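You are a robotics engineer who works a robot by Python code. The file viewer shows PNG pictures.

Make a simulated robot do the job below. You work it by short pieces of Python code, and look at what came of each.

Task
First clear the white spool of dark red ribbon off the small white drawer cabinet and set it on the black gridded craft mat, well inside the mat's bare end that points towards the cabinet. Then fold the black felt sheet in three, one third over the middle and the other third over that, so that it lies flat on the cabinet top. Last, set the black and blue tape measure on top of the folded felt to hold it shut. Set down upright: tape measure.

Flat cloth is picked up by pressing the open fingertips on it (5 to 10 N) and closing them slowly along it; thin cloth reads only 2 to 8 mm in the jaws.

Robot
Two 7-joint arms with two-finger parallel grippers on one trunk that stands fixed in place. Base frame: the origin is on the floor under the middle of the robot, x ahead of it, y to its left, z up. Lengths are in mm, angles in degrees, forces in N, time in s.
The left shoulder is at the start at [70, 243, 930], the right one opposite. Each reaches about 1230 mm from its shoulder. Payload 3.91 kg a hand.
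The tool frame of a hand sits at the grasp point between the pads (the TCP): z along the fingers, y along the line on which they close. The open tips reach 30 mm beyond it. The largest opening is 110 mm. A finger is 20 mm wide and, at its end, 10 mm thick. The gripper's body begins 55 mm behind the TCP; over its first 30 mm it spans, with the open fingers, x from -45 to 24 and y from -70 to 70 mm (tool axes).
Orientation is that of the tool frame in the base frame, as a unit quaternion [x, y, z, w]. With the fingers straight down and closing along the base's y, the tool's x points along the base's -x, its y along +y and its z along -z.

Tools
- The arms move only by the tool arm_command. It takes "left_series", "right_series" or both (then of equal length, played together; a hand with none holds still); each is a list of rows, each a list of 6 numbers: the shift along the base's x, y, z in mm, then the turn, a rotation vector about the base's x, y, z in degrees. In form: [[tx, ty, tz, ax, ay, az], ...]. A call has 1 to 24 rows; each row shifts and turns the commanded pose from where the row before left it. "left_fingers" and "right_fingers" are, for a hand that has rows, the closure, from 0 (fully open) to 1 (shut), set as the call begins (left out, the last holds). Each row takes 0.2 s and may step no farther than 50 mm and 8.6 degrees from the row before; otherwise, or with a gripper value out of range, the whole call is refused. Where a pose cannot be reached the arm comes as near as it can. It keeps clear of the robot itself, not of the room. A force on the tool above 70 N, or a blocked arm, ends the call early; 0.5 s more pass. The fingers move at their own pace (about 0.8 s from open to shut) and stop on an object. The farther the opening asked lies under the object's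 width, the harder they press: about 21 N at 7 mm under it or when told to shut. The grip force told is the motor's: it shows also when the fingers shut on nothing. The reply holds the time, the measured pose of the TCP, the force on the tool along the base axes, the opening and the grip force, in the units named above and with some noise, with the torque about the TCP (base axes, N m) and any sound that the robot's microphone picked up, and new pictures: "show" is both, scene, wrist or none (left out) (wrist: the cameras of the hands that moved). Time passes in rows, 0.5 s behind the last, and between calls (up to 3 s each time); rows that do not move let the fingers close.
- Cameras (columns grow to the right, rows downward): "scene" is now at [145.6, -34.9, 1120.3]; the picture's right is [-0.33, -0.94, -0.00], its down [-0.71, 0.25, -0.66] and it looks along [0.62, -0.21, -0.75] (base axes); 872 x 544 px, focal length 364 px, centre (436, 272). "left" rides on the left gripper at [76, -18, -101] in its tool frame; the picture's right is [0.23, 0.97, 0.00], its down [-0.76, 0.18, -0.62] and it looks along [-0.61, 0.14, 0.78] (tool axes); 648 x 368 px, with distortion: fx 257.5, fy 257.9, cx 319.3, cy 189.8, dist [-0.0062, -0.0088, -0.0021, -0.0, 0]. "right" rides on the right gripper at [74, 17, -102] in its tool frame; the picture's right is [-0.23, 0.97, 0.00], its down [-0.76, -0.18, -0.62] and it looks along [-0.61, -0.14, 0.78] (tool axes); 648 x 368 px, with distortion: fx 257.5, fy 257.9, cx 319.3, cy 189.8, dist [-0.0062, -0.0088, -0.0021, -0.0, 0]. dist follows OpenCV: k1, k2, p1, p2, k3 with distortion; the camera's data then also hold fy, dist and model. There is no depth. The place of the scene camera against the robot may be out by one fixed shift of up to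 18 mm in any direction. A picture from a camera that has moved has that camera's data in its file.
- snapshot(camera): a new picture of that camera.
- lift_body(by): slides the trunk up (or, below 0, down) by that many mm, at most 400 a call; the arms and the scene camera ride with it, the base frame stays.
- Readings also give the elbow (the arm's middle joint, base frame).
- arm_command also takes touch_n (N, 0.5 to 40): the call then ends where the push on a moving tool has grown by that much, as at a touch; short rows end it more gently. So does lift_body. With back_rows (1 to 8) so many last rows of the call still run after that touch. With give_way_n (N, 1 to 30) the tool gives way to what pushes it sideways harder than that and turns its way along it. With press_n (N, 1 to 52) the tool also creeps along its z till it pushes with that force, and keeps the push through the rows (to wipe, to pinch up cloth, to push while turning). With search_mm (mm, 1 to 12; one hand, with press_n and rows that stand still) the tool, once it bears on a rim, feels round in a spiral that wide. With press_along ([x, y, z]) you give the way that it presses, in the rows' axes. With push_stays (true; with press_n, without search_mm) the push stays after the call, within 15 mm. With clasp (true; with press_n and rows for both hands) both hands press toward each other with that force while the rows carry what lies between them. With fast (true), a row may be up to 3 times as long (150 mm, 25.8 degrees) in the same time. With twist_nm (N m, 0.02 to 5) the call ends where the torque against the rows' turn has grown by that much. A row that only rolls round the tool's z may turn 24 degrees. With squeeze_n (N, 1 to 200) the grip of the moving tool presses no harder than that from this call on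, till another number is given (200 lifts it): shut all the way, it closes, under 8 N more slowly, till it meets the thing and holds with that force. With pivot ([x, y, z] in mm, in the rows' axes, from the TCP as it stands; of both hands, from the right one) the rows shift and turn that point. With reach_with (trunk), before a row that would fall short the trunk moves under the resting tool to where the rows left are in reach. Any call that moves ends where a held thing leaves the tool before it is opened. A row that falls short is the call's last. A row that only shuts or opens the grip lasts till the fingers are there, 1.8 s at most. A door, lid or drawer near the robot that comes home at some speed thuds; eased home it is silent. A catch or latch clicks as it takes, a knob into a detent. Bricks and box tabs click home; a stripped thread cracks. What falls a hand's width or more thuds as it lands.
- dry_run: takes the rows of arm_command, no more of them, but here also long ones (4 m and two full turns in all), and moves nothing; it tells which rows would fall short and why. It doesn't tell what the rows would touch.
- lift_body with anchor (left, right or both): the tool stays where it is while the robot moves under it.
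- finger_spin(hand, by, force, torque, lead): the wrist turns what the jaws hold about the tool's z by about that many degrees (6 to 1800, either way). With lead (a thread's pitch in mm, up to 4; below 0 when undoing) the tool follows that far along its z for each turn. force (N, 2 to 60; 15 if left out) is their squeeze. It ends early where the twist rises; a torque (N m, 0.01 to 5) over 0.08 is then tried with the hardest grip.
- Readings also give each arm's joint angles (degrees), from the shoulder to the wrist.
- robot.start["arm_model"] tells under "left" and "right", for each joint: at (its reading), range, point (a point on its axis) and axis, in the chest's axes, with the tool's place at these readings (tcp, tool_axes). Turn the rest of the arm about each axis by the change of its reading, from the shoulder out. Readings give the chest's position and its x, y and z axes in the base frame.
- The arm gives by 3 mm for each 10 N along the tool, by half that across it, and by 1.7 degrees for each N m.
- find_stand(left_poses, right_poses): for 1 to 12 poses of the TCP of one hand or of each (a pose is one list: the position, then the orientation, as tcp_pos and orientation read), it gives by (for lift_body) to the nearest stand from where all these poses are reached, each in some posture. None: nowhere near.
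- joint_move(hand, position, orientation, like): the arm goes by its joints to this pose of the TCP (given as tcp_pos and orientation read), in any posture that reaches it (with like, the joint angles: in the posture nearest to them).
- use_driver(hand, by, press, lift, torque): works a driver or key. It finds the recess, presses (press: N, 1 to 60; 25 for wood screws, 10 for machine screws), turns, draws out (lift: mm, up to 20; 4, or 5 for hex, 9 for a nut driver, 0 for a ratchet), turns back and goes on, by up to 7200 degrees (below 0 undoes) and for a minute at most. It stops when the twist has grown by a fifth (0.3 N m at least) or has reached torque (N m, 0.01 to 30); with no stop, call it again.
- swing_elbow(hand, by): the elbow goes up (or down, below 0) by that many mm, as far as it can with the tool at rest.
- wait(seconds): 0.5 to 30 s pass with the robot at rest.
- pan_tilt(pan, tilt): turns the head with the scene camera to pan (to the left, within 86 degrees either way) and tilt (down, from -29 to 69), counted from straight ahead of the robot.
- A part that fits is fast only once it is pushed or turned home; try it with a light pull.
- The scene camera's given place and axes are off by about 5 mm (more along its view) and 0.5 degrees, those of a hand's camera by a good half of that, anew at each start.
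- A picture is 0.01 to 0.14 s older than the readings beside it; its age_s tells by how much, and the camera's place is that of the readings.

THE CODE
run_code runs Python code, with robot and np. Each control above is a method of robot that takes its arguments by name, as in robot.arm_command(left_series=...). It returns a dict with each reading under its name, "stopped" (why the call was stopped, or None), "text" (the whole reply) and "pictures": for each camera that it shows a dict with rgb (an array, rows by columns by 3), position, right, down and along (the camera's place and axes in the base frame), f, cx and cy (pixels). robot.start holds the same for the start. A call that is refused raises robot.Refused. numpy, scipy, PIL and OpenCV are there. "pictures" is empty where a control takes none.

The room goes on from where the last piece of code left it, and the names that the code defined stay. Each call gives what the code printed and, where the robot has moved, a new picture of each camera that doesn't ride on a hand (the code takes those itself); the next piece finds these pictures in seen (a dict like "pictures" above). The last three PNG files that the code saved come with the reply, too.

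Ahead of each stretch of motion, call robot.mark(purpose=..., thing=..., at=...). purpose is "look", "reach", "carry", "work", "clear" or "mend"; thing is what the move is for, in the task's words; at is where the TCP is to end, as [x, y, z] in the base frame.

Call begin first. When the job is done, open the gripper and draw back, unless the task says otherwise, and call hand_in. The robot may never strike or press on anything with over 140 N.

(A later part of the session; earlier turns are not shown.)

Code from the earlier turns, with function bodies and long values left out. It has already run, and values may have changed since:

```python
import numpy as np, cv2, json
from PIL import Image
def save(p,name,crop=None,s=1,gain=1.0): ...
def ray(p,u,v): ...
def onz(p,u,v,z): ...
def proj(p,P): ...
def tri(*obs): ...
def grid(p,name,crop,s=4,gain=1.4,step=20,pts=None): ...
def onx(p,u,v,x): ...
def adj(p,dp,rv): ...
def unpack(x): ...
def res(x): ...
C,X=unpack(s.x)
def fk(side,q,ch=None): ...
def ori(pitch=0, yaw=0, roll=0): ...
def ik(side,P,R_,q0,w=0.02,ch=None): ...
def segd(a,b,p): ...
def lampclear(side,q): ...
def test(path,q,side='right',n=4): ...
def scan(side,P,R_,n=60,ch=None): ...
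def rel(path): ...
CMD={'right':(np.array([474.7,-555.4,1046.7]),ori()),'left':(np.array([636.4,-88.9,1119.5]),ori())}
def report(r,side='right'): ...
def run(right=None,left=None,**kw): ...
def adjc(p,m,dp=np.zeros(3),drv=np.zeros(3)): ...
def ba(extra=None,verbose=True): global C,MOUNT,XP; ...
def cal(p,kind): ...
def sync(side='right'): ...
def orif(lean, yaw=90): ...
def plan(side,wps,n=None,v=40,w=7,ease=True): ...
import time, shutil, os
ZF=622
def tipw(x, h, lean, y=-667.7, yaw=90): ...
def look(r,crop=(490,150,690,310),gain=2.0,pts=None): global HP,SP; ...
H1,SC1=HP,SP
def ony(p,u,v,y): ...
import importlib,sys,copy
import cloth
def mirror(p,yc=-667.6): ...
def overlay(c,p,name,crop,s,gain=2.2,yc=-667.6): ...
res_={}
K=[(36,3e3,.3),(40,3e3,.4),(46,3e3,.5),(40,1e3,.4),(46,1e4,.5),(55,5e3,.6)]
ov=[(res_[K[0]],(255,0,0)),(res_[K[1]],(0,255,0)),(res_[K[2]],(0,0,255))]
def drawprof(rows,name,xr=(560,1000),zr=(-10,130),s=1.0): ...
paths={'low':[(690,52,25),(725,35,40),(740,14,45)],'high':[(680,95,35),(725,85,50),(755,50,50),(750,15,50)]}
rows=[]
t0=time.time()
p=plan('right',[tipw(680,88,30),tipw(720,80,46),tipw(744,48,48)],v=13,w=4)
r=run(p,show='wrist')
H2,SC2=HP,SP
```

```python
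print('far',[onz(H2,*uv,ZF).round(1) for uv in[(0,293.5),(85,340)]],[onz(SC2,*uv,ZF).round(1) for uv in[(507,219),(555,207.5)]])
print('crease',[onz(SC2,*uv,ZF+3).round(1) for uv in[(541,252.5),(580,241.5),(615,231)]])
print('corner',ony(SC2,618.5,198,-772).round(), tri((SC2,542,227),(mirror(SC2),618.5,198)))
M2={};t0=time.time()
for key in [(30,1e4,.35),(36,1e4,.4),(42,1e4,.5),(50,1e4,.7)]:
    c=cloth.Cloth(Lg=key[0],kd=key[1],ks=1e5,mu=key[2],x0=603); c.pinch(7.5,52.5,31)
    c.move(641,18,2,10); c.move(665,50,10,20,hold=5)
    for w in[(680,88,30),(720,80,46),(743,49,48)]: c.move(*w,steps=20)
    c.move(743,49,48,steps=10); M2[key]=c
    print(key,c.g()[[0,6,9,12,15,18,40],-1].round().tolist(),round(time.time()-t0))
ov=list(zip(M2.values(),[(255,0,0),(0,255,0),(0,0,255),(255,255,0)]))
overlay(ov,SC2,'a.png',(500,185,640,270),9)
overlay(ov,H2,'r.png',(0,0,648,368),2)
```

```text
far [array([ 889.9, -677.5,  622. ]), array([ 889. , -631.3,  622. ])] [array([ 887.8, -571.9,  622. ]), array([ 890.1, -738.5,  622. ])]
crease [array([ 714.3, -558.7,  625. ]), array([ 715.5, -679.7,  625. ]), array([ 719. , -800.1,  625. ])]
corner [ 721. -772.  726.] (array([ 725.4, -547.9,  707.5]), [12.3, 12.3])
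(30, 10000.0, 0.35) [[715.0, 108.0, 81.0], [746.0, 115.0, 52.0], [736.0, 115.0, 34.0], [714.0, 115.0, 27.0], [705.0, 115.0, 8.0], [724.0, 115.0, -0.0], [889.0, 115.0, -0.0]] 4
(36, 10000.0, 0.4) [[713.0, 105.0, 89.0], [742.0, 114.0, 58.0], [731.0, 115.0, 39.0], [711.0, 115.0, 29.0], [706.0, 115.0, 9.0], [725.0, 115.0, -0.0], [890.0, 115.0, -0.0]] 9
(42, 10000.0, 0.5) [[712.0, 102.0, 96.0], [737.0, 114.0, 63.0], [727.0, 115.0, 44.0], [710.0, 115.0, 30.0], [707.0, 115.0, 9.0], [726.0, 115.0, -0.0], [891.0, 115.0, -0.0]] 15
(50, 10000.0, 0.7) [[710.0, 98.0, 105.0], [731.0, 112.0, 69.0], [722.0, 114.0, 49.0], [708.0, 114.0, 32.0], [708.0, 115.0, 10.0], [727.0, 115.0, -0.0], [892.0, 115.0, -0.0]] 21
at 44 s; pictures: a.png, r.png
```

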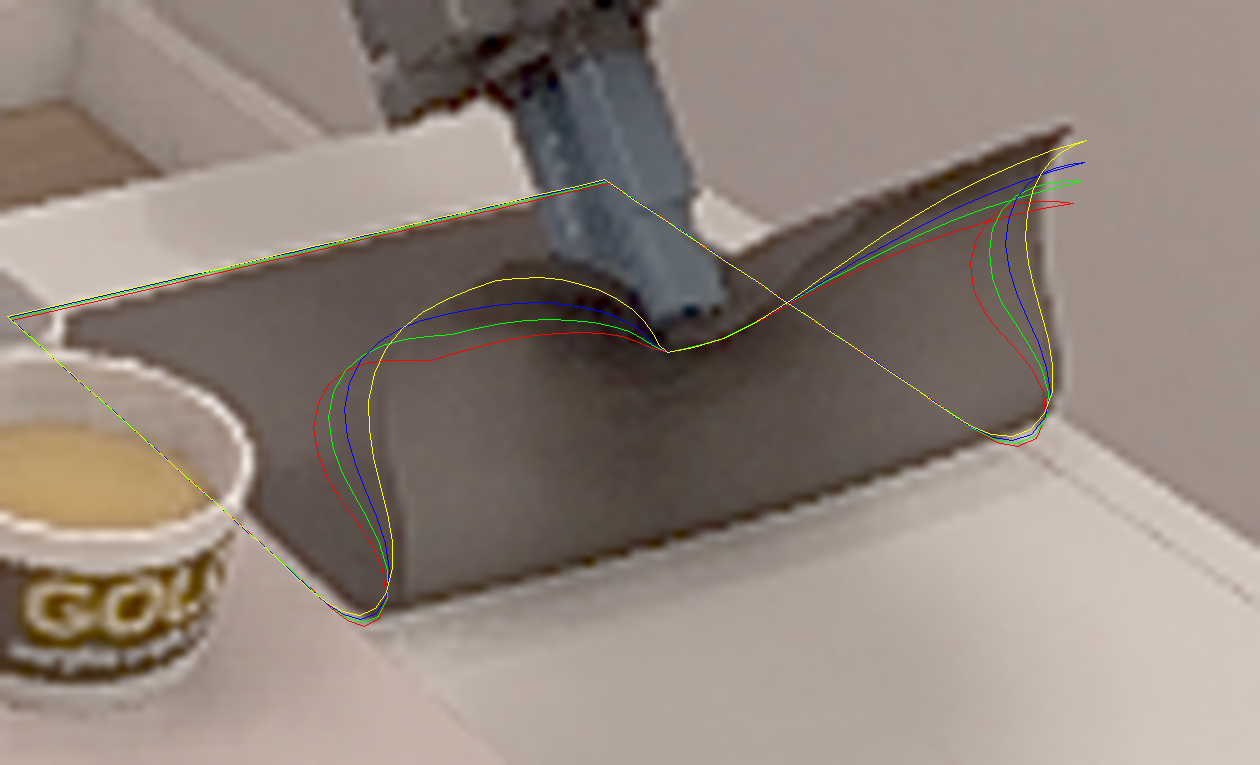

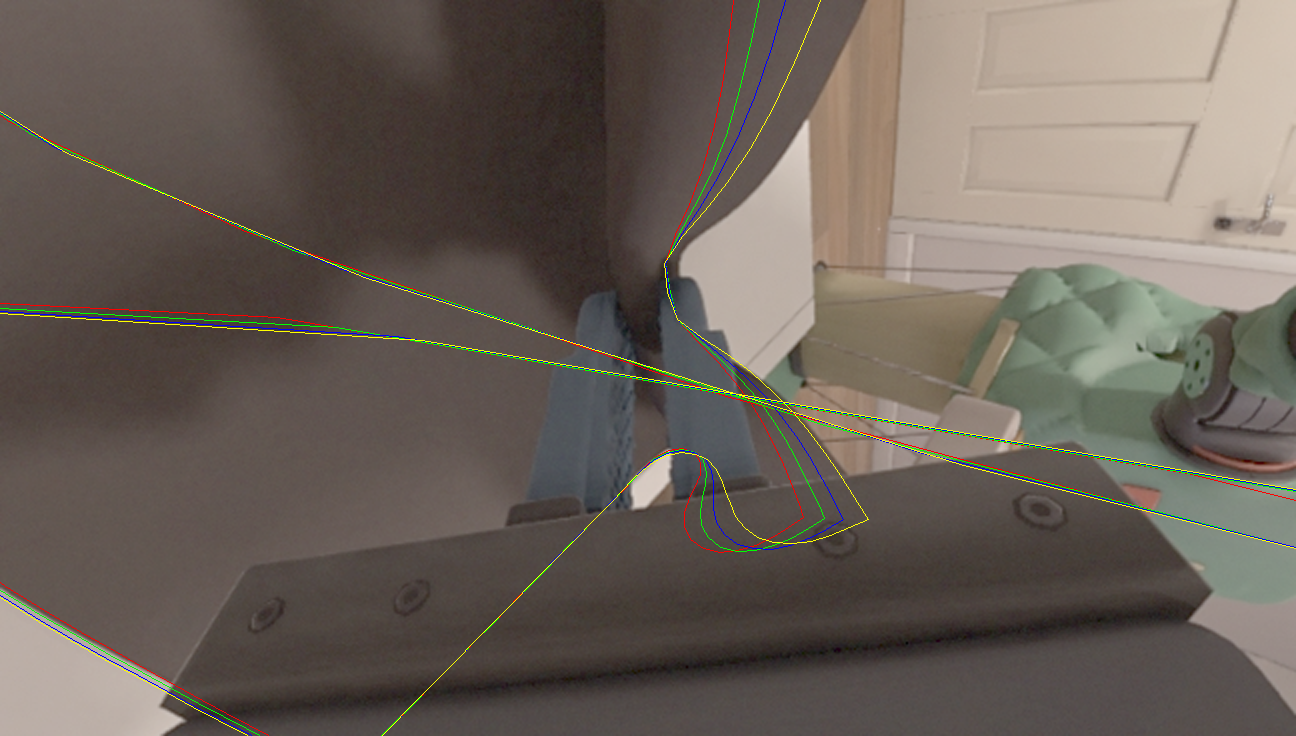

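```python
rows=[]
for key in [(30,1e4,.35),(36,1e4,.4),(42,1e4,.5)]:
    row=[]
    for xt in (735,745):
        c=copy.deepcopy(M2[key]); c.move(xt,12,48,steps=20,hold=5); a=c.g().copy(); c.free(60); g=c.g()
        print(key,xt,'held far',a[-1,0,0].round(),'free edge',g[0,0].round(),'far',g[-1,0,0].round(),'loop x',g[:,0,0].min().round(),'h',g[:,0,2].max().round(),'s crease',g[:,0,0].argmin()*7.5)
        row+=[(f'{key} {xt}',[a]),('free',[g.copy()])]
    rows.append(row)
drawprof(rows,'p.png',xr=(640,920),s=1.2)
```

```text
(30, 10000.0, 0.35) 735 held far 889.0 free edge [776.  -0.  -0.] far 889.0 loop x 693.0 h 27.0 s crease 97.5
(30, 10000.0, 0.35) 745 held far 889.0 free edge [789.  -0.  -0.] far 889.0 loop x 699.0 h 26.0 s crease 105.0
(36, 10000.0, 0.4) 735 held far 890.0 free edge [590.   0.  -0.] far 890.0 loop x 590.0 h -0.0 s crease 0.0
(36, 10000.0, 0.4) 745 held far 890.0 free edge [773.  -0.  -0.] far 890.0 loop x 695.0 h 33.0 s crease 97.5
(42, 10000.0, 0.5) 735 held far 891.0 free edge [591.  -0.  -0.] far 891.0 loop x 591.0 h -0.0 s crease 0.0
(42, 10000.0, 0.5) 745 held far 891.0 free edge [591.   0.  -0.] far 891.0 loop x 591.0 h -0.0 s crease 0.0
at 44 s; pictures: p.png
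```

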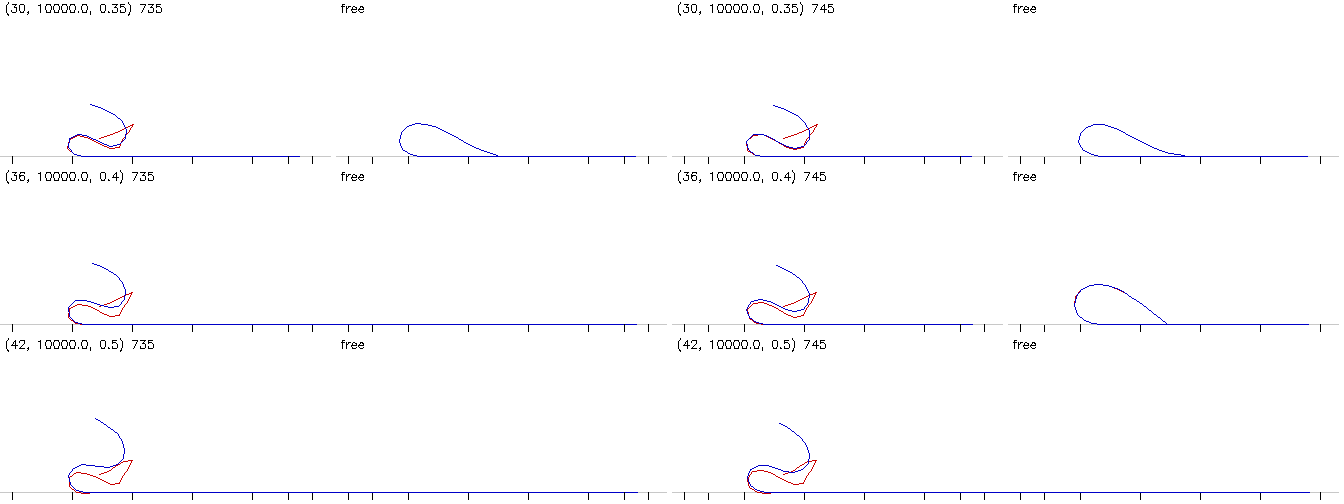

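```python
sync()
p=plan('right',[tipw(745,15,48)],n=5)
r=run(p,show='wrist')
look(r)
H3,SC3=HP,SP
print('far',[onz(SC3,*uv,ZF).round(1) for uv in[(507,219)]])
```

```text
right t 45.8 stop None tcp [768.8, -668.4, 656.7] cmd [ 767.3 -667.7  657.1] rot err [-0.1 -0.   0. ] F [-0.8, 0.4, 0.3] gap 10.2 grip 17.5 
  q [102.8, 48.7, -135.8, 58.0, 118.0, -112.8, -90.5] elbow [444.7, -631.2, 984.0] chest [7.7, -0.2, 924.5]
   right joints allow a turn about the tool's z of [260.0, -80.0]
far [array([ 883.9, -569. ,  622. ])]
at 46 s; pictures: scene, r.png, a.png
```

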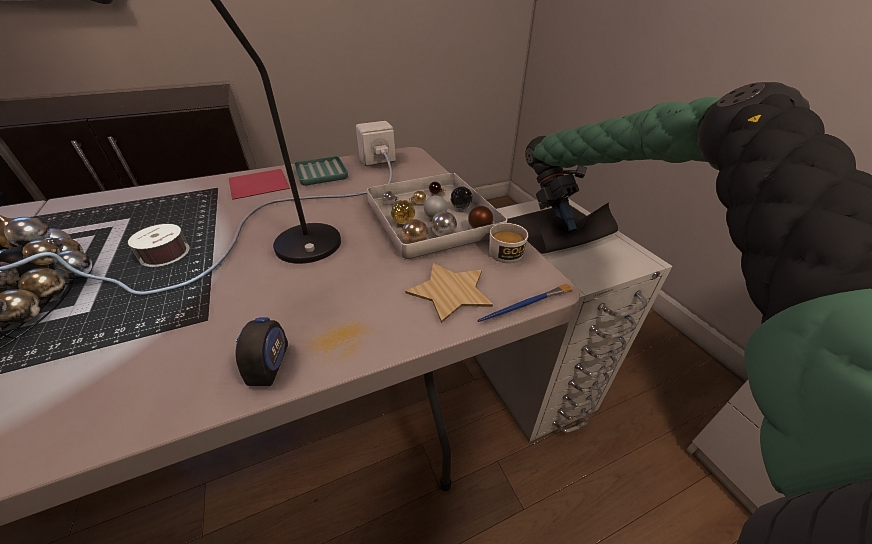

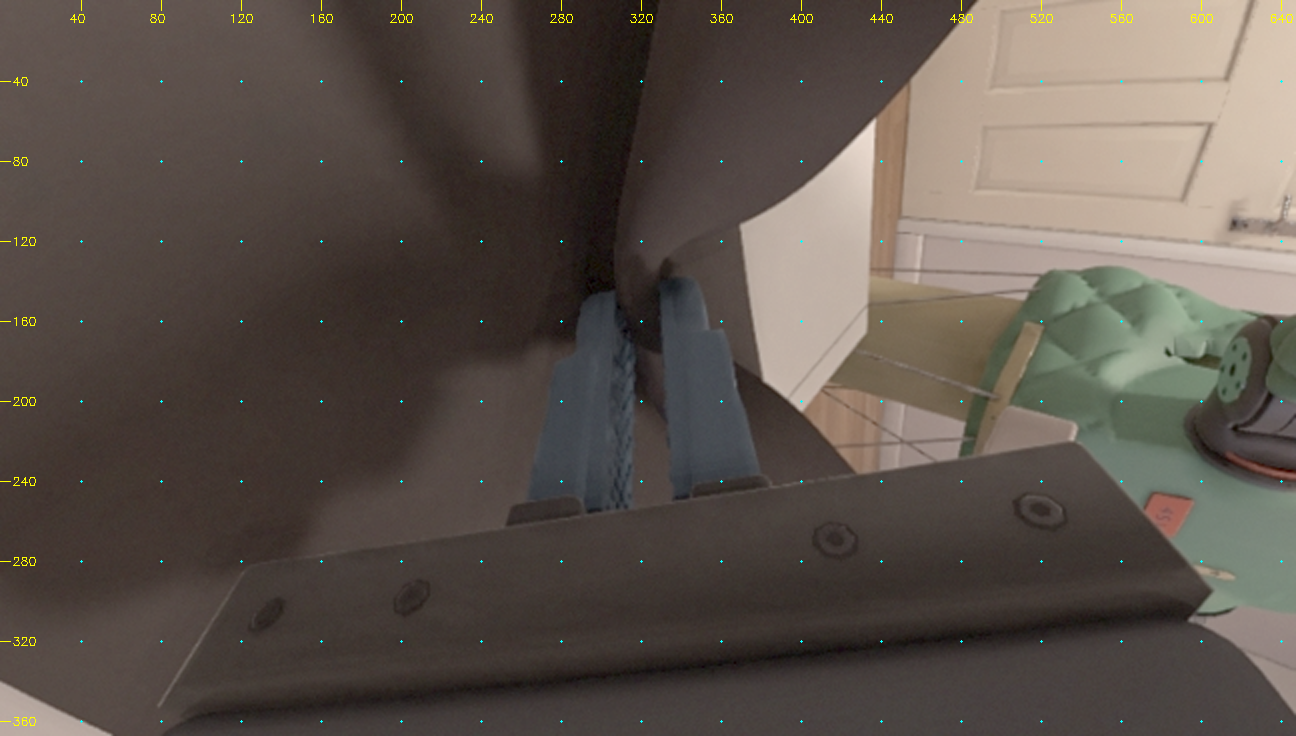

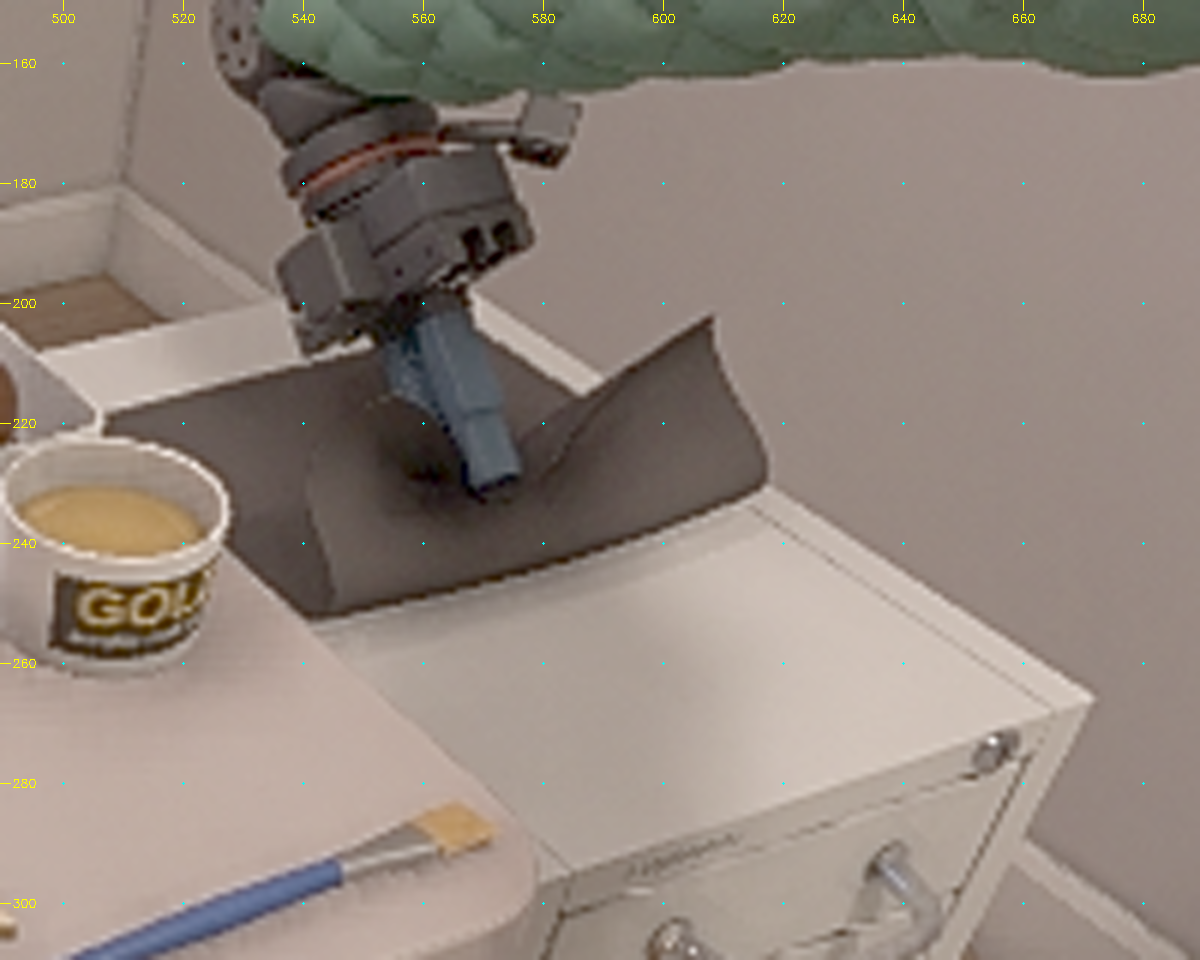

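```python
sync()
robot.mark(purpose='clear',thing='black felt sheet',at=tipw(800,35,35)[0].round().tolist())
P0,R_=CMD['right']
p=[(P0,R_),(P0+[3,0,4],R_),(P0+[6,0,6],R_),(P0+[8,0,7],R_)]
r=run(p,right_fingers=0.74,show='wrist')
look(r)
```

```text
right t 46.6 stop None tcp [777.7, -668.7, 663.7] cmd [ 776.8 -668.4  663.7] rot err [-0.1 -0.   0. ] F [-0.4, -0.5, -0.1] gap 28.4 grip 0.1 
  q [102.5, 47.9, -135.3, 56.2, 117.9, -113.8, -91.3] elbow [449.5, -626.9, 984.3] chest [7.8, -0.2, 924.5]
   right joints allow a turn about the tool's z of [260.0, -80.0]
at 47 s; pictures: scene, r.png, a.png
```

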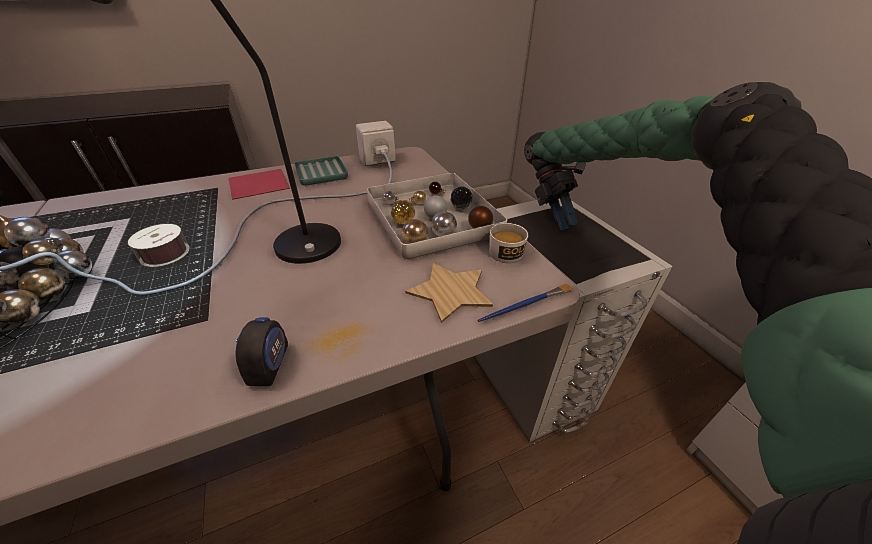

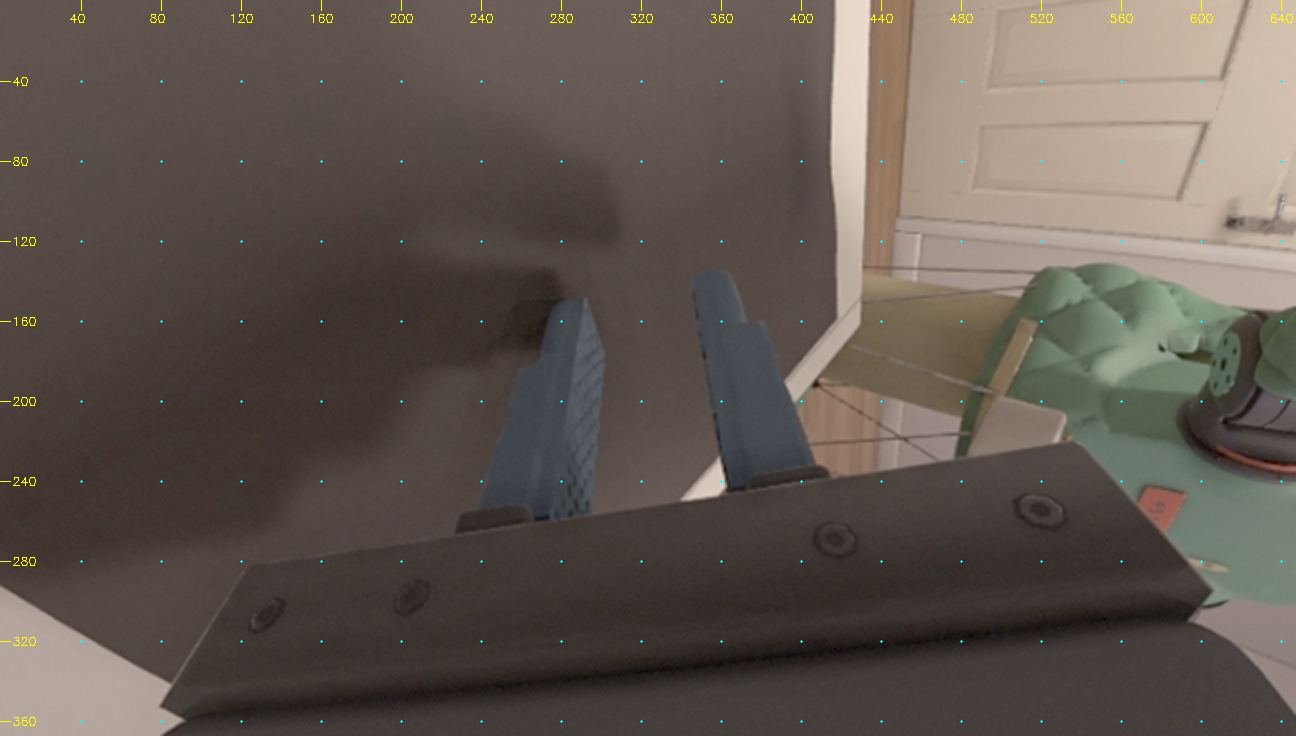

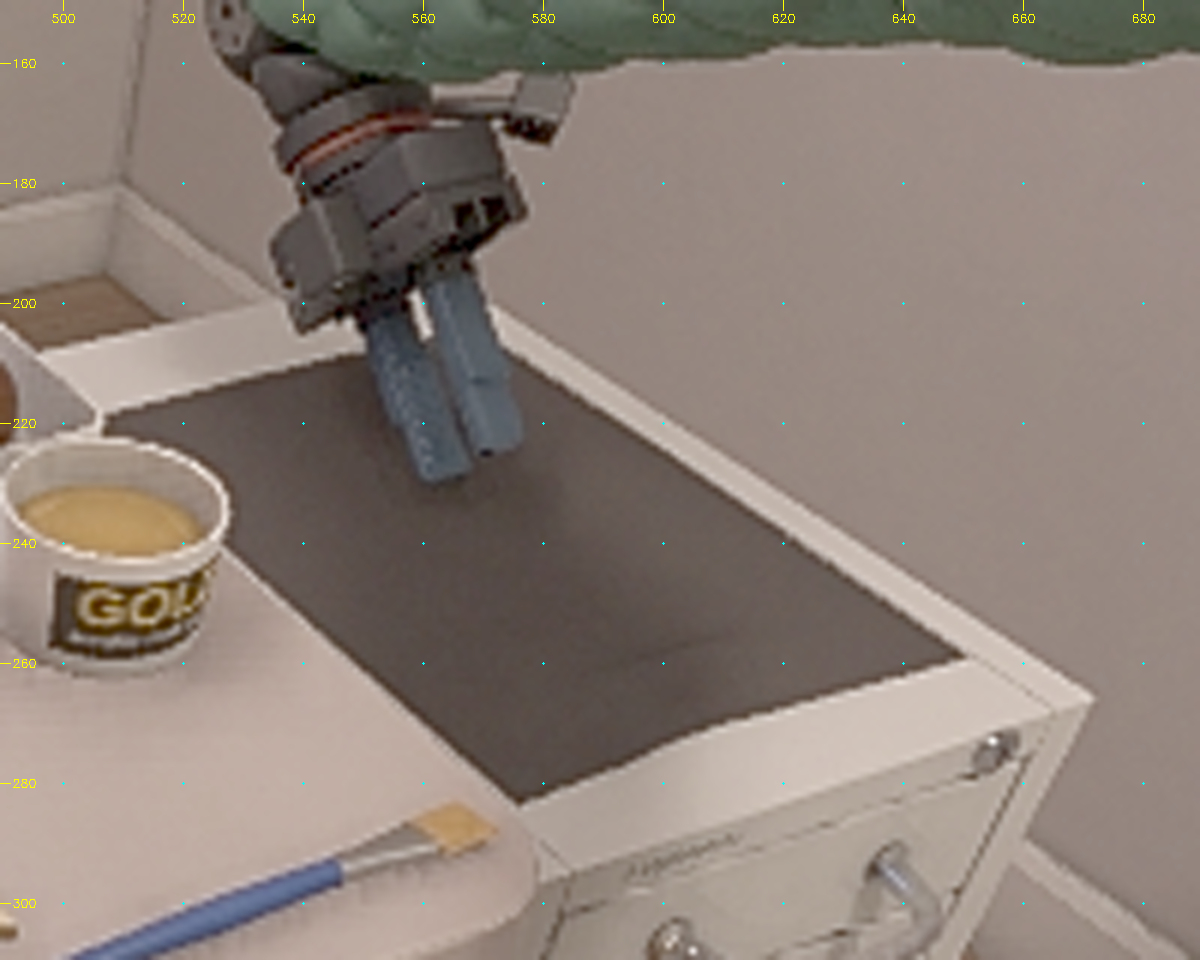

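```python
def avg(cam,n=6):
    ps=[robot.snapshot(camera=cam)['pictures'][cam] for _ in range(n)]
    p=dict(ps[-1]); p['rgb']=np.mean([q['rgb'] for q in ps],0); return cal(p,cam)
def stretch(p,name,crop,s,lo=25,hi=100):
    x0,y0,x1,y1=crop; im=np.clip((p['rgb'][y0:y1,x0:x1].astype(float)-lo)/(hi-lo),0,1)*255
    Image.fromarray(cv2.resize(im.astype(np.uint8),None,fx=s,fy=s,interpolation=cv2.INTER_CUBIC)).save(name)
H4=avg('right'); SC4=avg('scene')
stretch(H4,'r.png',(260,0,460,220),5,30,110)
stretch(SC4,'a.png',(540,220,670,300),9,25,80)
g=H4['rgb'].mean(2)
for v in range(5,160,12):
    row=g[v,405:425]; lo,hi=row[:4].mean(),row[-4:].mean(); i=np.argmax(row>(lo+hi)/2); u=405+i-1+((lo+hi)/2-row[i-1])/(row[i]-row[i-1])
    print(v,round(u,1),onz(H4,u,v,ZF).round(1))
print([onz(SC4,*uv,ZF).round(1) for uv in[(576,283.5),(650.5,259),(607,270.7)]],onz(H4,0,292,ZF),onz(H4,85,340,ZF))
print(robot.snapshot(camera='scene')['text'])
```

```text
5 417.3 [ 586.8 -712.3  622. ]
17 417.1 [ 587.4 -703.6  622. ]
29 416.7 [ 588.4 -694.6  622. ]
41 416.1 [ 589.6 -685.3  622. ]
53 415.4 [ 591.1 -675.7  622. ]
65 415.3 [ 591.5 -665.3  622. ]
77 415.2 [ 592.  -654.3  622. ]
89 415.6 [ 591.2 -642.4  622. ]
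101 417.0 [ 588.1 -628.7  622. ]
113 417.8 [ 586.2 -614.6  622. ]
125 417.9 [ 586.2 -600.5  622. ]
137 417.8 [ 586.2 -585.5  622. ]
149 418.2 [ 585.  -568.8  622. ]
[array([ 588.1, -558.9,  622. ]), array([ 590.4, -784.7,  622. ]), array([ 596.3, -655.1,  622. ])] [ 888.990297   -690.80311496  622.        ] [ 888.67525346 -652.64583421  622.        ]
taken
at 47 s; pictures: r.png, a.png
```

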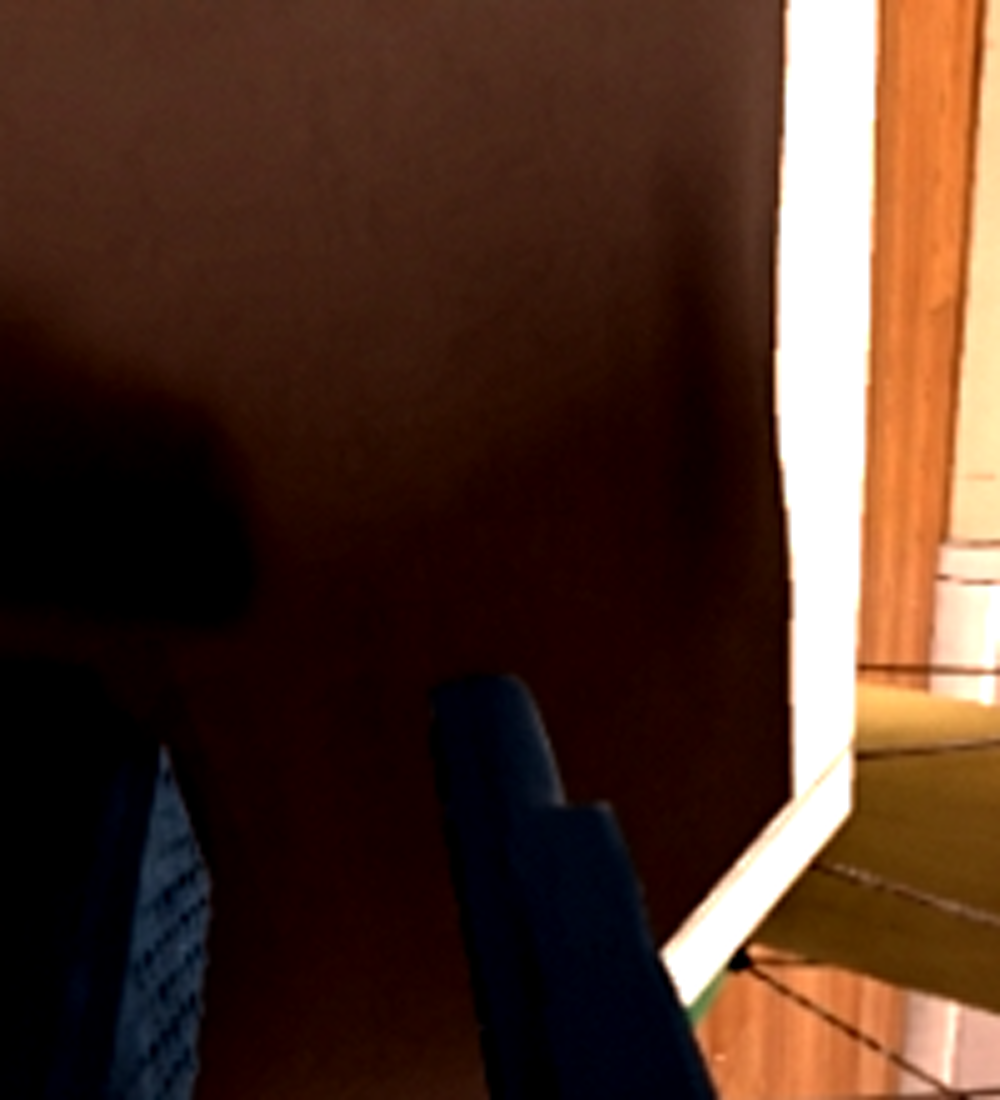

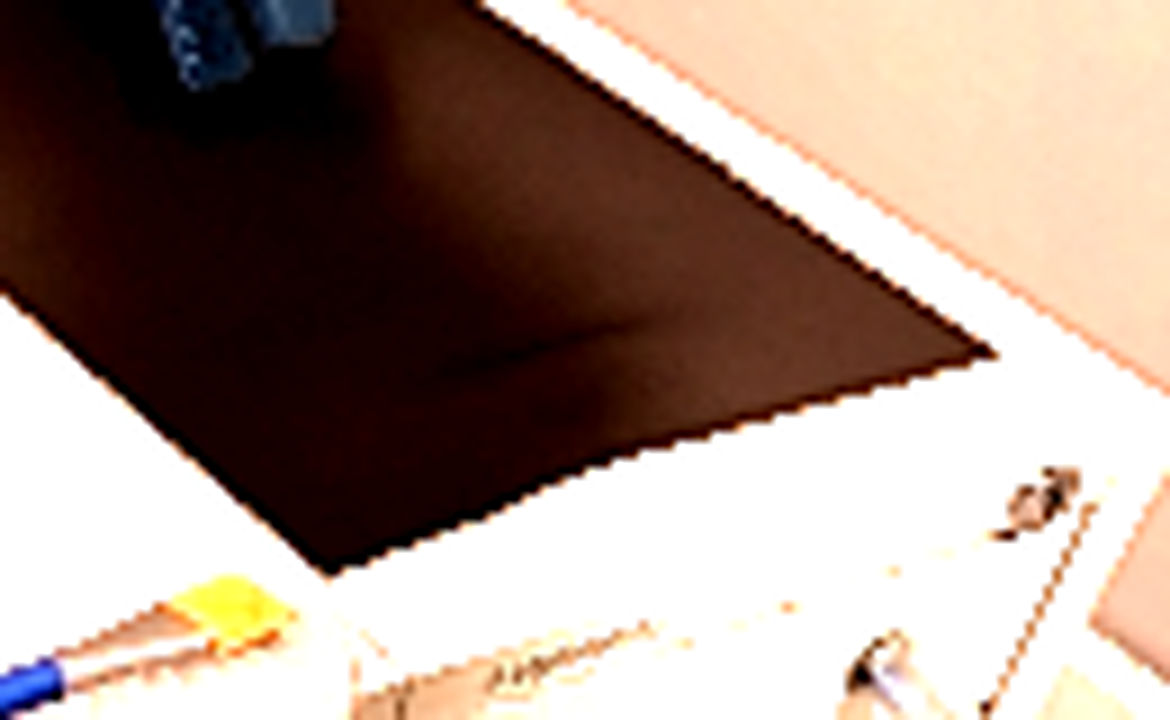

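```python
M3={};t0=time.time()
KK=[(34,1.5e3,.5),(42,3e3,.6),(50,5e3,.8),(60,1e4,1.0)]
for key in KK:
    c=cloth.Cloth(Lg=key[0],kd=key[1],ks=1e5,mu=key[2],x0=603); c.pinch(7.5,52.5,31)
    c.move(641,18,2,10); c.move(665,50,10,20,hold=5)
    for w in[(680,88,30),(720,80,46),(743,49,48)]: c.move(*w,steps=20)
    c.move(743,49,48,steps=10); c2=copy.deepcopy(c); c.move(746.5,15,48,steps=20,hold=10); M3[key]=(c2,c)
    print(key,c.g()[[0,6,9,12,15,18,40],-1].round().tolist(),round(time.time()-t0))
cols=[(255,0,0),(0,255,0),(0,0,255),(255,255,0)]
overlay([(M3[k][0],cl_) for k,cl_ in zip(KK,cols)],SC2,'a.png',(500,185,640,270),9)
overlay([(M3[k][1],cl_) for k,cl_ in zip(KK,cols)],SC3,'b.png',(500,185,640,270),9)
grid(SC4,'c.png',(440,170,600,330),7,step=10)
```

```text
(34, 1500.0, 0.5) [[733.0, 108.0, 58.0], [754.0, 115.0, 23.0], [734.0, 115.0, 17.0], [713.0, 115.0, 22.0], [705.0, 115.0, 5.0], [726.0, 115.0, -0.0], [891.0, 115.0, -0.0]] 9
(42, 3000.0, 0.6) [[733.0, 102.0, 71.0], [752.0, 113.0, 35.0], [733.0, 114.0, 26.0], [711.0, 114.0, 25.0], [705.0, 115.0, 6.0], [726.0, 115.0, -0.0], [891.0, 115.0, -0.0]] 17
(50, 5000.0, 0.8) [[735.0, 95.0, 83.0], [749.0, 111.0, 46.0], [732.0, 113.0, 34.0], [710.0, 114.0, 27.0], [706.0, 115.0, 7.0], [726.0, 115.0, -1.0], [891.0, 115.0, -0.0]] 26
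(60, 10000.0, 1.0) [[736.0, 90.0, 90.0], [746.0, 109.0, 53.0], [730.0, 112.0, 39.0], [710.0, 113.0, 28.0], [707.0, 115.0, 8.0], [727.0, 115.0, -1.0], [892.0, 115.0, -0.0]] 34
at 47 s; pictures: a.png, b.png, c.png
```

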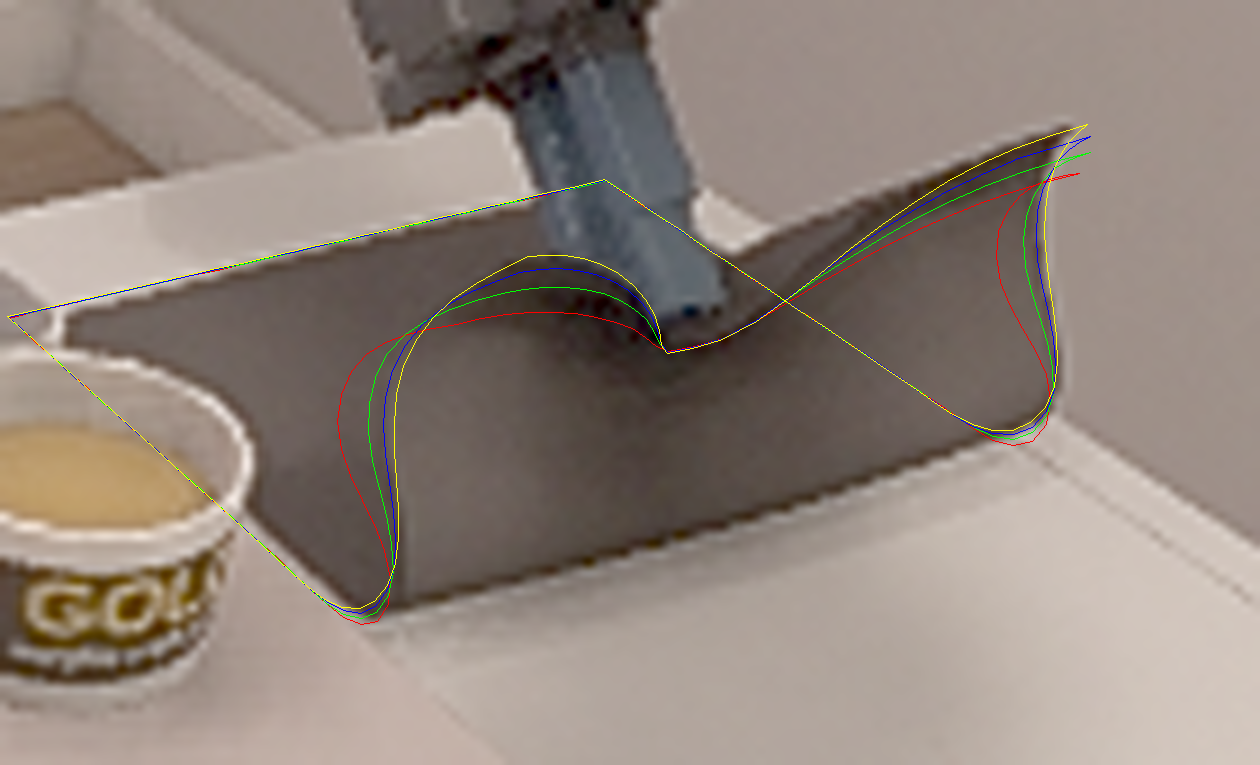

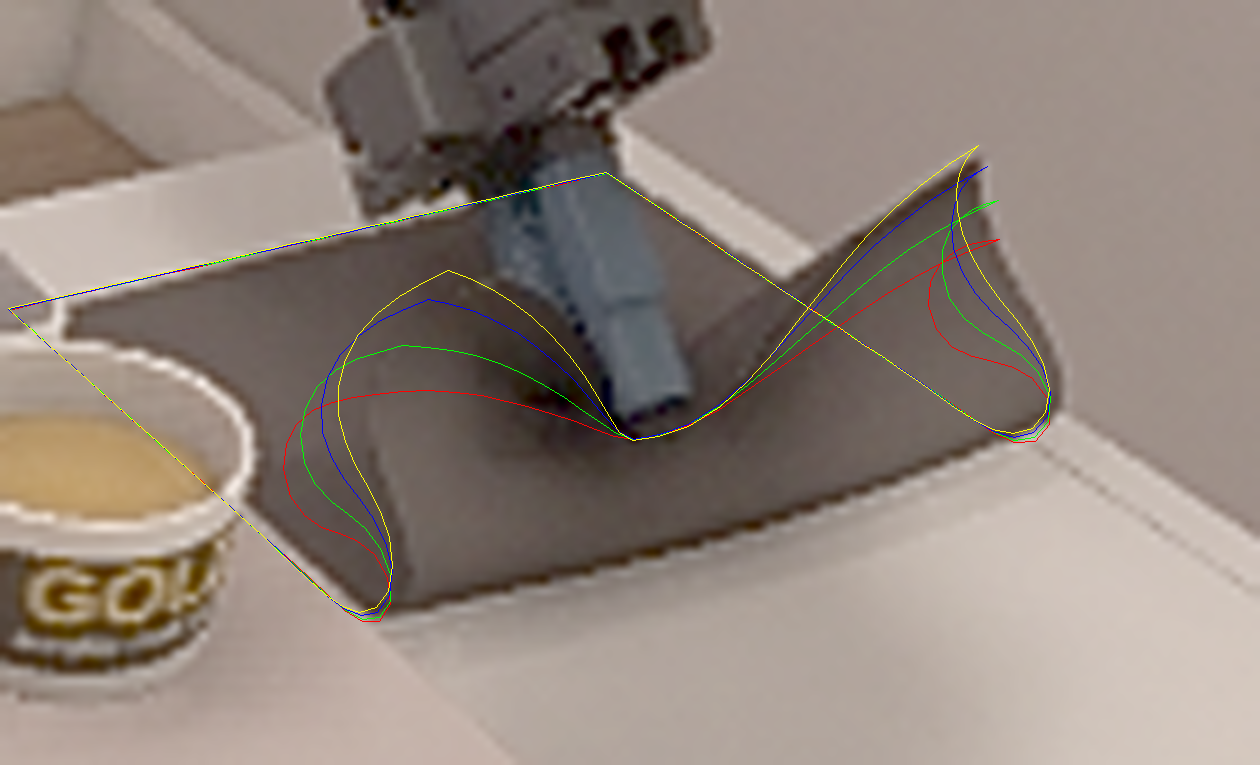

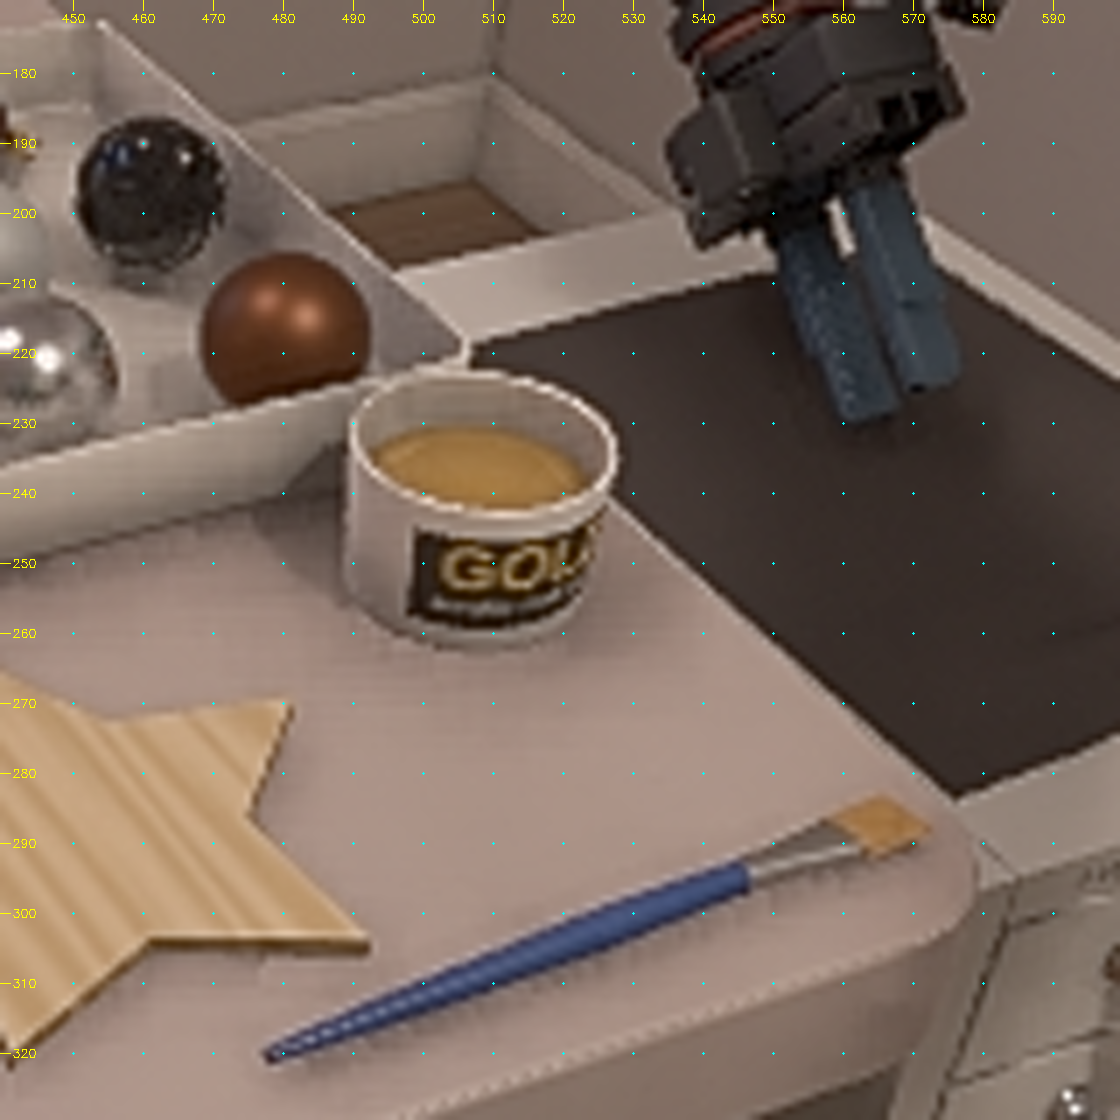

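```python
CR=C['R']
print('table right edge',[onz(CR,*uv,740).round().tolist() for uv in[(406,60),(406.5,150),(409,235)]],[onz(SC4,*uv,740).round().tolist() for uv in[(545,257),(575,285)]])
print('table front',[onz(SC4,*uv,740).round().tolist() for uv in[(500,328),(560,308)]])
print('cup rim centre',tri((SC4,508.5,232.5),(CR,457,125)), tri((C['S0'],543.5,157.3),(CR,457,125)))
print('cup base front',onz(SC4,509,262,740).round(), 'rim',[onz(SC4,*uv,785).round().tolist() for uv in[(489.5,231),(527.5,235.5),(508,222.5),(510,243.5)]])
print('copper',tri((SC4,480,217),(C['L'],135,43)),'tray corner',tri((SC4,506.3,220),(C['L'],102,12)))
print('black',tri((SC4,461,197),(C['L'],142,100.5),(CR,446,209)),'silver',tri((SC4,445,223),(C['L'],186,60)))
def lori(th,head,roll):
    # fingers lean th degrees toward the heading; roll about the tool z (0: camera on the under side)
    return ori(th,head,roll)
def tipat(P,R_): return np.array(P,float)-30*R_.as_matrix()[:,2]
CHn=np.array(r['chest position'])
for P,th in[((675,-640,628),30),((745,-600,628),30),((745,-600,628),22)]:
    R_=lori(th,-52,0); print(P,th)
    for q in scan('left',tipat(P,R_),R_,30,ch=CHn)[::2]:
        t,A,pts=fk('left',q,CHn); print('  ',q.round(),pts[3].round(),pts[5].round())
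```

```text
table right edge [[509.0, -435.0, 740.0], [659.0, -438.0, 740.0], [890.0, -438.0, 740.0]] [[571.0, -436.0, 740.0], [486.0, -433.0, 740.0]]
table front [[452.0, -267.0, 740.0], [452.0, -375.0, 740.0]]
cup rim centre (array([ 606.5, -373.7,  786. ]), [2.0, 2.0]) (array([ 606.5, -373.7,  786.6]), [2.4, 2.4])
cup base front [ 584. -366.  740.] rim [[628.0, -346.0, 785.0], [589.0, -401.0, 785.0], [641.0, -393.0, 785.0], [580.0, -358.0, 785.0]]
copper (array([ 695.9, -365.9,  773.8]), [0.7, 0.7]) tray corner (array([ 662.5, -405. ,  776.1]), [0.6, 0.6])
black (array([ 791. , -372.9,  771.3]), [1.5, 1.4, 0.7]) silver (array([ 704.1, -292.4,  771.9]), [0.8, 0.8])
(675, -640, 628) 30
(745, -600, 628) 30
(745, -600, 628) 22
at 47 s; pictures: none, as the robot has not moved
```

```python
open('cloth2.py','w').write('''
import numpy as np, scipy.sparse as sp
from scipy.linalg import solveh_banded
from cloth import Cloth
class Cloth2(Cloth):
    def __init__(s,ky=.1,muf=1.2,th=5.,**k):
        super().__init__(**k); s.ky=ky; s.muf=muf; s.th=th; s.k0=np.zeros((s.nx-2,s.ny)); s.Lg=k['Lg']
        s.wj=np.ones(s.ny); s.wj[[0,-1]]=.5; s.boxes=[]; s.prev=[]; s.Nf={}; s.layers=True
    def normals(s):
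        g=s.g(); t=np.diff(g,axis=0); t/=np.linalg.norm(t,axis=2,keepdims=True); ty=np.gradient(g,axis=1); ty[:,0]=[0,1,0]
        n=np.cross(t[1:]+t[:-1],ty[1:-1]); return n/(np.linalg.norm(n,axis=2,keepdims=True)+1e-9)
    def sdf(s,x,b):
        c,R,h=b; q=(x-c)@R; d=np.abs(q)-h; o=np.maximum(d,0); lo=np.linalg.norm(o,axis=1); m=d.max(1)
        nl=np.where((lo>0)[:,None],o/(lo[:,None]+1e-9),d==m[:,None])*np.sign(q)
        return lo+np.minimum(m,0)-2.5,nl@R.T
    def step(s,pin=None,tg=None,dt=.02,damp=6.,it=8):
        n=s.n; M=s.A/9810/dt**2; x0=s.x.copy(); xp=x0+s.v*dt/(1+damp*dt); kn=s.A*300; eps=.02
        nr=s.normals(); g_=s.g(); kap=((g_[2:]-2*g_[1:-1]+g_[:-2])*nr).sum(2)/s.dx**2
        s.k0=np.clip(s.k0,kap-s.ky,kap+s.ky)
        f=(s.Lg**3*s.dx*s.dy/s.dx**2*s.k0*s.wj)[:,:,None]*nr; Fb=np.zeros_like(g_); Fb[2:]+=f; Fb[:-2]+=f; Fb[1:-1]-=2*f; Fb=Fb.reshape(-1,3)
        nz=np.r_[nr[:1],nr,nr[-1:]][:,:,2].ravel(); s.floor=np.where((nz<-.3)&s.layers,s.th,0.)
        fr=s.mu*s.N; kp=np.zeros((n,3)); T=x0.copy(); T[s.J==0,1]=0; kp[s.J==0,1]=1e7
        if pin is not None: kp[pin]=1e7; T[pin]=tg
        if len(s.prev)!=len(s.boxes): s.prev=list(s.boxes); s.Nf={}
        FR=[]
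        for i,(b,p) in enumerate(zip(s.boxes,s.prev)):
            FR.append((s.muf*s.Nf.get(i,np.zeros(n)),(x0-p[0])@p[1]@b[1].T+b[0]))
        def en(x):
            l=np.linalg.norm(x[s.E[:,0]]-x[s.E[:,1]],axis=1); f=x.ravel(); u=np.sqrt(((x-x0)[:,:2]**2).sum(1)+eps**2)
            e=.5*(s.k*(l-s.l0)**2).sum()+.5*f@(s.Q@f)-(Fb*(x-x0)).sum()+.5*(M*((x-xp)**2).sum(1)).sum()+s.A@x[:,2]+.5*(kn*np.minimum(x[:,2]-s.floor,0)**2).sum()+fr@u+.5*(kp*(x-T)**2).sum()
            for b,(w,xr) in zip(s.boxes,FR): e+=.5*(kn*np.minimum(s.sdf(x,b)[0],0)**2).sum()+w@np.sqrt(((x-xr)**2).sum(1)+eps**2)
            return e
        x=xp.copy()
        if pin is not None: x[pin]=tg
        e0=en(x)
        for _ in range(it):
            d=x[s.E[:,0]]-x[s.E[:,1]]; l=np.linalg.norm(d,axis=1); t=d/l[:,None]; F=(s.k*(l-s.l0))[:,None]*t
            g=(s.Q@x.ravel()).reshape(-1,3)+M[:,None]*(x-xp)+kp*(x-T)-Fb
            for c in range(3): g[:,c]+=np.bincount(s.E[:,0],F[:,c],n)-np.bincount(s.E[:,1],F[:,c],n)
            pen=np.minimum(x[:,2]-s.floor,0); g[:,2]+=s.A+kn*pen
            du=(x-x0)[:,:2]; u=np.sqrt((du**2).sum(1)+eps**2); g[:,:2]+=(fr/u)[:,None]*du
            tt=t[:,:,None]*t[:,None,:]; K=s.k[:,None,None]*(tt+np.maximum(1-s.l0/l,0)[:,None,None]*(np.eye(3)-tt))
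            H=s.Qb+np.bincount(s.li,np.r_[K.ravel(),K.ravel(),-K.ravel()][s.m],s.Qb.size).reshape(s.Qb.shape)
            D=M[:,None]+kp; D[:,2]+=kn*(pen<0); D[:,:2]+=(fr/u)[:,None]
            for b,(w,xr) in zip(s.boxes,FR):
                sd,nn=s.sdf(x,b); ka=kn*(sd<0); g+=(ka*sd)[:,None]*nn; D+=ka[:,None]*nn**2
                H[1,0::3]+=ka*nn[:,0]*nn[:,1]; H[1,1::3]+=ka*nn[:,1]*nn[:,2]; H[2,0::3]+=ka*nn[:,0]*nn[:,2]
                uu=np.sqrt(((x-xr)**2).sum(1)+eps**2); g+=(w/uu)[:,None]*(x-xr); D+=(w/uu)[:,None]
            H[0]+=D.ravel()
            p=-solveh_banded(H,g.ravel(),lower=True,check_finite=False).reshape(-1,3); a=1
            for _ in range(8):
                e1=en(x+a*p)
                if e1<=e0: break
                a*=.5
            x=x+a*p; e0=e1
            if np.abs(a*p).max()<.003: break
        s.N=.5*s.N+.5*(-kn*np.minimum(x[:,2]-s.floor,0)); s.v=(x-x0)/dt; s.x=x
        for i,b in enumerate(s.boxes): s.Nf[i]=.4*s.Nf.get(i,0)+.6*(-kn*np.minimum(s.sdf(x,b)[0],0))
        s.prev=list(s.boxes)
    def setf(s,x,h,lean,gap,y=0):
        a=np.radians(lean); R=np.array([[np.cos(a),0,np.sin(a)],[0,1,0],[-np.sin(a),0,np.cos(a)]])
        s.boxes=[(np.array([x,y,h])+R@[sg*(gap/2+5),0,40],R,np.array([5,10,40.])) for sg in(-1,1)]; s.fp=np.array([x,h,lean,gap,y],float)
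    def movef(s,*p,steps=15,hold=0):
        p0=s.fp.copy(); p1=np.array(p,float)
        for k in range(steps+hold): s.setf(*(p0+(p1-p0)*min(1,(k+1)/steps))); s.step()
''')
import cloth2; importlib.reload(cloth2)
M4={};t0=time.time()
KK=[(45,3e3,.6,.05),(55,5e3,.6,.03),(55,5e3,.6,.06),(55,5e3,.6,.10)]
for key in KK:
    c=cloth2.Cloth2(Lg=key[0],kd=key[1],ks=1e5,mu=key[2],ky=key[3],x0=603); c.layers=False; c.pinch(7.5,52.5,33)
    c.move(641,18,2,10); c.move(665,50,10,20,hold=5); f1=c.g()[-1,0,0]
    for w in[(680,88,30),(720,80,46),(743,49,48)]: c.move(*w,steps=20)
    c.move(743,49,48,steps=10); c2=copy.deepcopy(c); c.move(746.5,15,48,steps=20,hold=10); c3=copy.deepcopy(c); c.free(80); M4[key]=(c2,c3,c); g=c.g()
    print(key,'far',f1.round(),c3.g()[-1,0,0].round(),'free: edge',g[0,[0,3,6,12]].round().tolist(),'ridge h',g[:10,0,2].max().round(1),'max h',g[:,:,2].max().round(),round(time.time()-t0))
overlay([(M4[k][0],cl_) for k,cl_ in zip(KK,cols)],SC2,'a.png',(500,185,640,270),9)
overlay([(M4[k][1],cl_) for k,cl_ in zip(KK,cols)],SC3,'b.png',(500,185,640,270),9)
drawprof([[(str(k),[M4[k][i].g()]) for i in range(3)] for k in KK],'p.png',xr=(560,920),s=1.2)
```

```text
(45, 3000.0, 0.6, 0.05) far 891.0 891.0 free: edge [[799.0, -0.0, 20.0], [801.0, 29.0, 19.0], [807.0, 56.0, 13.0], [812.0, 113.0, 5.0]] ridge h 20.4 max h 20.0 5
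(55, 5000.0, 0.6, 0.03) far 897.0 896.0 free: edge [[779.0, -0.0, 29.0], [780.0, 29.0, 30.0], [785.0, 57.0, 29.0], [793.0, 114.0, 28.0]] ridge h 29.3 max h 30.0 10
(55, 5000.0, 0.6, 0.06) far 896.0 895.0 free: edge [[795.0, -0.0, 22.0], [797.0, 29.0, 21.0], [802.0, 57.0, 15.0], [805.0, 114.0, 10.0]] ridge h 22.2 max h 22.0 16
(55, 5000.0, 0.6, 0.1) far 894.0 895.0 free: edge [[599.0, -0.0, -0.0], [598.0, 28.0, 0.0], [596.0, 57.0, 1.0], [595.0, 115.0, -0.0]] ridge h 11.9 max h 12.0 21
at 47 s; pictures: a.png, b.png, p.png
```

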